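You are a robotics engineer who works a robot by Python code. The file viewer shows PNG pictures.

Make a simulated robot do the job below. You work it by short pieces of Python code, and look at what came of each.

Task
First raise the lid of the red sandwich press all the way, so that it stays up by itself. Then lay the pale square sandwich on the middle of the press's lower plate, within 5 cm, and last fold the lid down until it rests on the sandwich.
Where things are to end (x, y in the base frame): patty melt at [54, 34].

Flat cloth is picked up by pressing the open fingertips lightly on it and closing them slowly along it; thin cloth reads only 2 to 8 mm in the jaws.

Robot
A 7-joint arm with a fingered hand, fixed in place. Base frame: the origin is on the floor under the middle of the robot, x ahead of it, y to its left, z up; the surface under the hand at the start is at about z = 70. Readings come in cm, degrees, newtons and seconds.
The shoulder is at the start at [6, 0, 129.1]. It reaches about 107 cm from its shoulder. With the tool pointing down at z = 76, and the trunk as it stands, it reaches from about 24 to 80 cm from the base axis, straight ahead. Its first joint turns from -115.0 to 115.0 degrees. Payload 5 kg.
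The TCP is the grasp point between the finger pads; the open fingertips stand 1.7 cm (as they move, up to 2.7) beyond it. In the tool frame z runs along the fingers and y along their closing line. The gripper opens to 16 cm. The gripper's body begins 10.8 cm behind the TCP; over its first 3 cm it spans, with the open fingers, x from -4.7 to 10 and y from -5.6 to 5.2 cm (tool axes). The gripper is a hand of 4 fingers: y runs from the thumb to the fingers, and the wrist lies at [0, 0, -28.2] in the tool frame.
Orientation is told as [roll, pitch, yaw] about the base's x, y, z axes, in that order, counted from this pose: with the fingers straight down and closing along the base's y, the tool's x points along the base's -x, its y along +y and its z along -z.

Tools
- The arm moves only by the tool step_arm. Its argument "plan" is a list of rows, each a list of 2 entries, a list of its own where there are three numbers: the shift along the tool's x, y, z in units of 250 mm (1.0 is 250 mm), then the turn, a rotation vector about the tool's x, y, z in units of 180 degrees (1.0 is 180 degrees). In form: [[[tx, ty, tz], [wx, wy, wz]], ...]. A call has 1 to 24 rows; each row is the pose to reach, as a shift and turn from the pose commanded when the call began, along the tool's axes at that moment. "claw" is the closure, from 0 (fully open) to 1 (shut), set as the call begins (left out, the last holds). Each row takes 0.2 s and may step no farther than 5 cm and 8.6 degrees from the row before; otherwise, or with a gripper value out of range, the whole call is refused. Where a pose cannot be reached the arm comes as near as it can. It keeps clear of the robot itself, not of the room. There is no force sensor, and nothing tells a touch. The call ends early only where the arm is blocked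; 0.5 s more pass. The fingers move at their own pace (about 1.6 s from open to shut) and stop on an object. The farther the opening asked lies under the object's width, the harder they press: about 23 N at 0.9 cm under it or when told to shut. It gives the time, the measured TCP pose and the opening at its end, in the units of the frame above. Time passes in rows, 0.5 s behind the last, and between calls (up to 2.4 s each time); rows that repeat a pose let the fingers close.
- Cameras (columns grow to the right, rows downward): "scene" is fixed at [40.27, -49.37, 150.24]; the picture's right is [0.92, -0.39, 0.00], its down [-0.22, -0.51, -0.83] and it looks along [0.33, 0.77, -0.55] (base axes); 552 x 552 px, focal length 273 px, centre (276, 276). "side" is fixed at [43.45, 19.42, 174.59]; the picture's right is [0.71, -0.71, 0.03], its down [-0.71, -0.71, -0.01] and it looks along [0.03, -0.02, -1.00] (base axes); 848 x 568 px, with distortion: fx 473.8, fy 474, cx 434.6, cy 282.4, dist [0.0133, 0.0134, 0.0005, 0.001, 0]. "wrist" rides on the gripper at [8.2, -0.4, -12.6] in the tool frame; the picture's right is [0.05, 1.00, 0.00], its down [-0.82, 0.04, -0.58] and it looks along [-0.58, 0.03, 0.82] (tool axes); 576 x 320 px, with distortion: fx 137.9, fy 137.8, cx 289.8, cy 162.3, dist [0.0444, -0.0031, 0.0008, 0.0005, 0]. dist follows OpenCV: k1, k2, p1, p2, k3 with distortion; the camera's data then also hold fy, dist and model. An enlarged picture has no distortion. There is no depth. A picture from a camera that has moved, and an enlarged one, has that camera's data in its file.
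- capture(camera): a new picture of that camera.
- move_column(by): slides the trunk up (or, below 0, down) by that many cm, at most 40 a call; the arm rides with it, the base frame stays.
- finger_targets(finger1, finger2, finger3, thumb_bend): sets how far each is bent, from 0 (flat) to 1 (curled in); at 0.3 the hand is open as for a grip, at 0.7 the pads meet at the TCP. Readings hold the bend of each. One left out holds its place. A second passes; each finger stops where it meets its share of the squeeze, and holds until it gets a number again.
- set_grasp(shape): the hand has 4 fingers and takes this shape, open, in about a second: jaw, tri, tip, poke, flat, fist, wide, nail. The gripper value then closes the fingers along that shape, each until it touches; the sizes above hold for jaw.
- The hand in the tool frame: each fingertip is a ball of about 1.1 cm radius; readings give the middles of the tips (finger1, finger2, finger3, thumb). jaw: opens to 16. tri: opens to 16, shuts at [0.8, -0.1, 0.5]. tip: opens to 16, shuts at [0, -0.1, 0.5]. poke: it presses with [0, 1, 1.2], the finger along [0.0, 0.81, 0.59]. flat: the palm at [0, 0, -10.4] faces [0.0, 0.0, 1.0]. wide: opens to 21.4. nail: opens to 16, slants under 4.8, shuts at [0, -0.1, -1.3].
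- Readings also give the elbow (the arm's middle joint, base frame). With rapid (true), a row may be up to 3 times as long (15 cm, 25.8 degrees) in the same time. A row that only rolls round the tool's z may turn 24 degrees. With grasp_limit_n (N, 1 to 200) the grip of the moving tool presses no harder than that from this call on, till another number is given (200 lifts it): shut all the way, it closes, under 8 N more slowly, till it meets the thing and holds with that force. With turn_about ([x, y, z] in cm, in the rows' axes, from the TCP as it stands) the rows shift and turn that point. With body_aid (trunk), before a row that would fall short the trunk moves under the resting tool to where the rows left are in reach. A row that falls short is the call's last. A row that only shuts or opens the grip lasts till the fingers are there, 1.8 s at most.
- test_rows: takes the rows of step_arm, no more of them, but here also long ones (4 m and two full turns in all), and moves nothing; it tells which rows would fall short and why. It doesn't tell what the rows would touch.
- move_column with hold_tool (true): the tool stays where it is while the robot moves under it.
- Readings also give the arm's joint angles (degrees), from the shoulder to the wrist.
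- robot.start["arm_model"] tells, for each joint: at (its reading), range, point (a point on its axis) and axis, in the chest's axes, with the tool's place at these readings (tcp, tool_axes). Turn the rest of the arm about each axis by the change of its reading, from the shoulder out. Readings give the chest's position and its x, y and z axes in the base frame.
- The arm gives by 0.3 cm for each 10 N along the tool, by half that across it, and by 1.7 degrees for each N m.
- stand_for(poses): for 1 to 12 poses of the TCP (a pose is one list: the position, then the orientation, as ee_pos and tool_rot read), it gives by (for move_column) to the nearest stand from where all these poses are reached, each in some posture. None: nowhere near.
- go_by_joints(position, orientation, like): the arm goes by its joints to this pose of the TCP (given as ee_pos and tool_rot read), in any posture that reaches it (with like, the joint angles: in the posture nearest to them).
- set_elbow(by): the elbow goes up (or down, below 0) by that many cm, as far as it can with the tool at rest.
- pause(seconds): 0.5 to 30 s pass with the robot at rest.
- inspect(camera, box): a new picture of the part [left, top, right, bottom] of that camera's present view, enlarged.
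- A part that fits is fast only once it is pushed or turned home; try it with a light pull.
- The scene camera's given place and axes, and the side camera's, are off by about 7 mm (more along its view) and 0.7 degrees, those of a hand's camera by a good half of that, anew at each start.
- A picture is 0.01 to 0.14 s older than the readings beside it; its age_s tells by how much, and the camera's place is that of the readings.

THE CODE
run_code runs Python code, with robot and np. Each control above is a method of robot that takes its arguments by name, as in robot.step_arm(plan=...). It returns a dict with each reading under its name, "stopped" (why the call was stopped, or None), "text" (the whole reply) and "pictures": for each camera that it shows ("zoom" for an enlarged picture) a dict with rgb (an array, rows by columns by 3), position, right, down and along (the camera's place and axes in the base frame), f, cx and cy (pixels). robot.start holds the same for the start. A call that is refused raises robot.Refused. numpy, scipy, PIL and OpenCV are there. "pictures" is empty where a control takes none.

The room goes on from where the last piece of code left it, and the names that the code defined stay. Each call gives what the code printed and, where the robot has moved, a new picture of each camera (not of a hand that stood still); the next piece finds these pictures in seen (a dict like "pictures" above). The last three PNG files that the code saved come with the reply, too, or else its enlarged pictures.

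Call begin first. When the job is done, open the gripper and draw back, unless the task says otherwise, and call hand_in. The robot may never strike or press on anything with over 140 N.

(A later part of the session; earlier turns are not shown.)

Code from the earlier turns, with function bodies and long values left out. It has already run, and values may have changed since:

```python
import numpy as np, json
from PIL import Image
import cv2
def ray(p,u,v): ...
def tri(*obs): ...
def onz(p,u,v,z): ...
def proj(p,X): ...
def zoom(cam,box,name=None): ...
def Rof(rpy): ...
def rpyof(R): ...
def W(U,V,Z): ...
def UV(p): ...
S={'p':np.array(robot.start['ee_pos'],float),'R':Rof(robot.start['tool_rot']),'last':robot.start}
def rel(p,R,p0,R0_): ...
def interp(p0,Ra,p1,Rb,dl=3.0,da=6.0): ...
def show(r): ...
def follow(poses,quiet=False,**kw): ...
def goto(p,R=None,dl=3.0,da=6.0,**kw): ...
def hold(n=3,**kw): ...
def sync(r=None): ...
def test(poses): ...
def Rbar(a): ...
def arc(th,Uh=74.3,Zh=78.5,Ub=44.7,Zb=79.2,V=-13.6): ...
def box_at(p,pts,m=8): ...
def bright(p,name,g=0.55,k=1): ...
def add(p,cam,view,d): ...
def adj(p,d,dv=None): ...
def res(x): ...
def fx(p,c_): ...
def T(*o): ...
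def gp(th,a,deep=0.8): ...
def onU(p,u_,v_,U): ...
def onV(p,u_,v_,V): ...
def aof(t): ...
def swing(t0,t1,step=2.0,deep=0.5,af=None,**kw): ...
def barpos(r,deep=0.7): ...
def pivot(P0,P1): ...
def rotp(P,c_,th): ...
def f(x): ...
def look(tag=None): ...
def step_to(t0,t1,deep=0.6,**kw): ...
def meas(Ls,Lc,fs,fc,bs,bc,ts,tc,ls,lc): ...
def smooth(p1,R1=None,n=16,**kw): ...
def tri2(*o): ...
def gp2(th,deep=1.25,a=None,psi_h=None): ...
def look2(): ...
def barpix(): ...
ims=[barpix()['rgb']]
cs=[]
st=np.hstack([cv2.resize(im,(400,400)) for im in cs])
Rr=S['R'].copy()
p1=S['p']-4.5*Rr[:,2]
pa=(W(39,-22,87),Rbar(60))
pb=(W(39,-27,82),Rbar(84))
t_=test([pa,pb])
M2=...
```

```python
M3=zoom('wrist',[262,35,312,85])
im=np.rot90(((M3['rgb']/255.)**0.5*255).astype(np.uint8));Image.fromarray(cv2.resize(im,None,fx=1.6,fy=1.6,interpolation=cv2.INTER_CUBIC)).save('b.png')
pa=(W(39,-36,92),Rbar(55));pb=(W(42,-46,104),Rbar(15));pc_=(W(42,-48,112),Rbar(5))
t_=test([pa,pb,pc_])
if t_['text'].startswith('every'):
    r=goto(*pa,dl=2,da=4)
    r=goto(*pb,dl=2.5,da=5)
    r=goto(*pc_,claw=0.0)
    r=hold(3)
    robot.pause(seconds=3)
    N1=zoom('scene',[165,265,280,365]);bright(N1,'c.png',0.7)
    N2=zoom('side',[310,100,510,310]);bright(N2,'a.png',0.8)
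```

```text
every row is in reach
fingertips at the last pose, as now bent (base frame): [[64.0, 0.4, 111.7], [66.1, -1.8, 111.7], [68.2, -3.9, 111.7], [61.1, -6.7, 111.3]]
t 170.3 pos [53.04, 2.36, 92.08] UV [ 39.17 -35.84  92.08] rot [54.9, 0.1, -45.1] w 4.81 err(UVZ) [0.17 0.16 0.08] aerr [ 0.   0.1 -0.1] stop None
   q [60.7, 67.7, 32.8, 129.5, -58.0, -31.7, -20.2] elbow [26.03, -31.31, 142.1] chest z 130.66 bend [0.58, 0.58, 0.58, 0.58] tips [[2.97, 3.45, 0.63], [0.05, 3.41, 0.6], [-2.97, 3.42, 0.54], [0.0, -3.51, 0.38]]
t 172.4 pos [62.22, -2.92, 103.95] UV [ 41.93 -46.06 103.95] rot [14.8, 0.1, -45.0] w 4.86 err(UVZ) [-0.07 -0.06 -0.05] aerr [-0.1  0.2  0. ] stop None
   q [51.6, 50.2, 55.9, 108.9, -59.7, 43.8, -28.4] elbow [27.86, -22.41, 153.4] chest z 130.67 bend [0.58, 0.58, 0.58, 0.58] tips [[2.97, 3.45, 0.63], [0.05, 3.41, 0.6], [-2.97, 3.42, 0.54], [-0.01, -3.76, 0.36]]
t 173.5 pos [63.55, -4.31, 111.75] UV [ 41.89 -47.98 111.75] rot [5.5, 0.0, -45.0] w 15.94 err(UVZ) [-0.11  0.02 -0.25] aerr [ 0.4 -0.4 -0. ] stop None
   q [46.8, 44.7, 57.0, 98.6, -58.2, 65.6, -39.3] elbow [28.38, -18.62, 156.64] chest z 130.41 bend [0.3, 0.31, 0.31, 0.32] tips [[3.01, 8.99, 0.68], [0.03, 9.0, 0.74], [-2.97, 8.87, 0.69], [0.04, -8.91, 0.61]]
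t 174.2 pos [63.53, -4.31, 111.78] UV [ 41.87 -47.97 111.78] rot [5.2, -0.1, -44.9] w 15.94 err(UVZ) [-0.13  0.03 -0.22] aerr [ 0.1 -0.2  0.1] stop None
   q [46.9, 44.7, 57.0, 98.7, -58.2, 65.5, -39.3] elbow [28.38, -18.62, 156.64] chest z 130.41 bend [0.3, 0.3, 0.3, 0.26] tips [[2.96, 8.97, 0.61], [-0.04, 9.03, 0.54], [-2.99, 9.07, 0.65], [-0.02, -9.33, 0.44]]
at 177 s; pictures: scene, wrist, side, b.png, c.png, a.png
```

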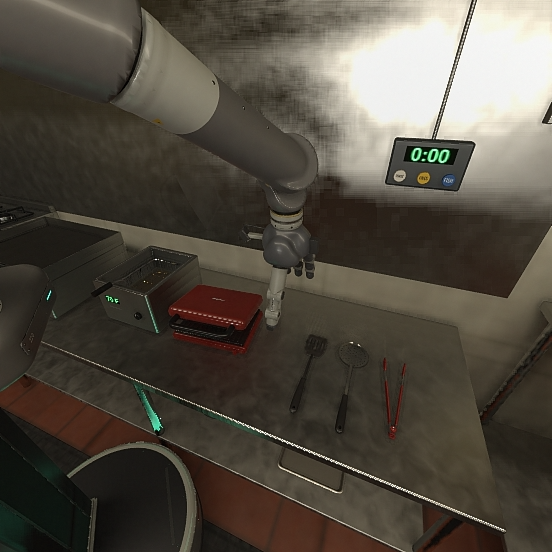

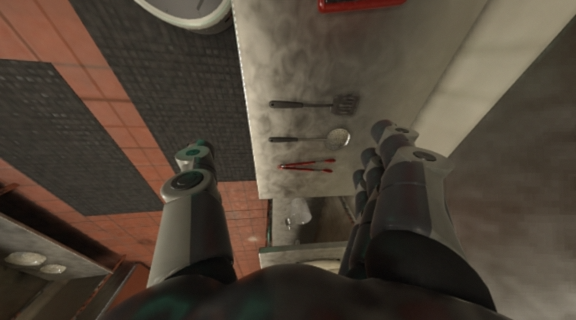

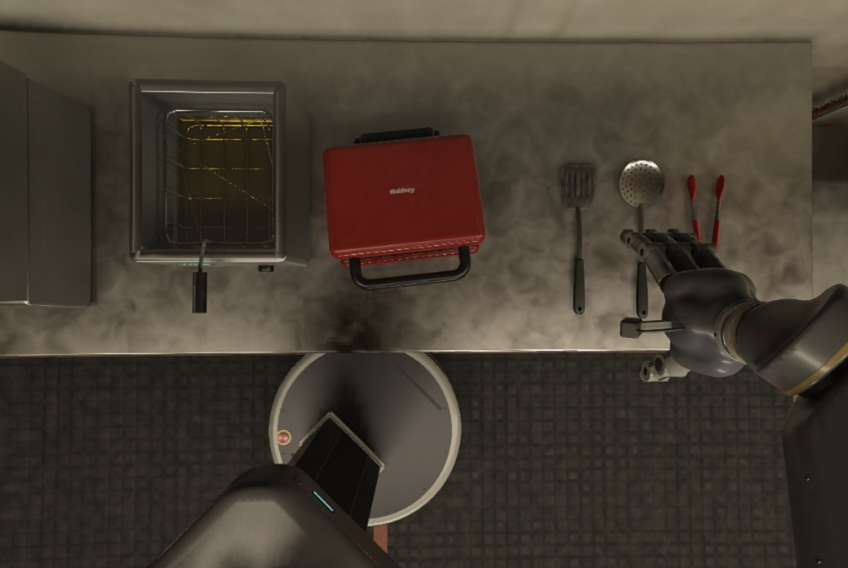

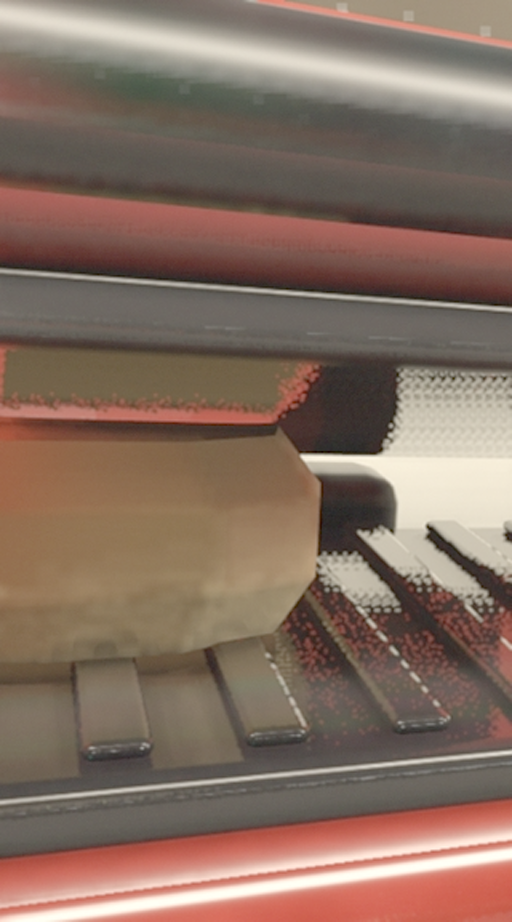

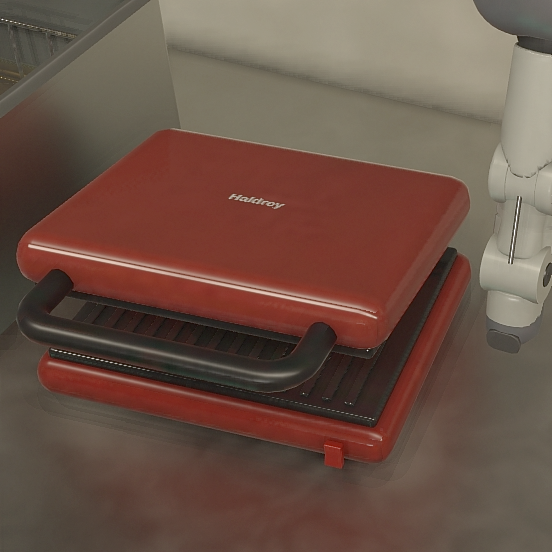

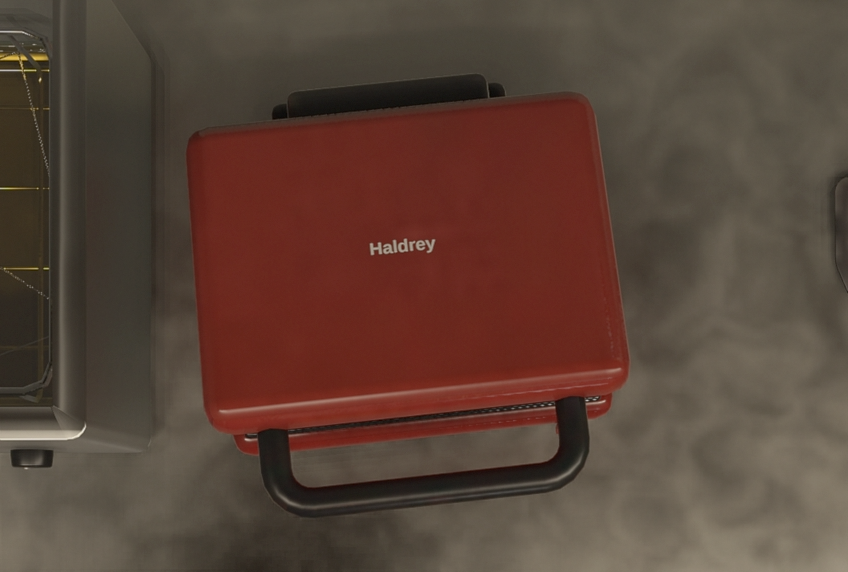

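```python
lg=T((N2,'side',402.5,247),(N1,'scene',257,201));print('logo',lg)
cs_=[UV(onz(fx(N1,'scene'),*uv_,75.7)) for uv_ in [(374,421),(457,250),(50,351)]];print(cs_)
pcF=(cs_[1]+cs_[2])/2;d=cs_[2]-cs_[0];print('plate centre',W(*pcF),'turn',np.degrees(np.arctan2(-d[0],d[1])))
r0=np.array([61.92-74.9,82.45-77.55]);ang=np.degrees(np.arcsin((lg[0][2]-77.55)/np.linalg.norm(r0))-np.arctan2(r0[1],-r0[0]));print('lid raised from empty-closed by',ang)
# sandwich: right-hand silhouette and lower front edge seen in the gap (picture was rotated and scaled)
def unrot(p,x,y): 
    h,wd=p['rgb'].shape[:2];return wd-1-y/1.6,x/1.6
print('front lower edge',UV(onz(fx(M2,'wrist'),*unrot(M2,190,592),76.1)),'right corner',UV(onz(fx(M2,'wrist'),*unrot(M2,365,573),76.1)))
print('top at front',onU(fx(M2,'wrist'),*unrot(M2,190,452),57.5))
print('upper plate height over the sandwich back edge',77.85+8.7*np.tan(np.radians(ang-1.3)))
```

```text
logo (array([ 62.72, -13.75,  84.94]), [0.04, 0.04])
[array([ 52.95, -28.62,  75.7 ]), array([ 73.05, -26.4 ,  75.7 ]), array([49.94, -1.61, 75.7 ])]
plate centre [53.38656198 33.58050104 75.7       ] turn 6.358816947858692
lid raised from empty-closed by 11.502796680358587
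front lower edge [ 55.08 -15.57  76.1 ] right corner [ 56.72 -19.06  76.1 ]
top at front [ 57.5  -15.15  79.26]
upper plate height over the sandwich back edge 79.41581548369938
at 177 s; pictures: none, as the robot has not moved
```

Request:
hand_in()

```text
Handed in.
```

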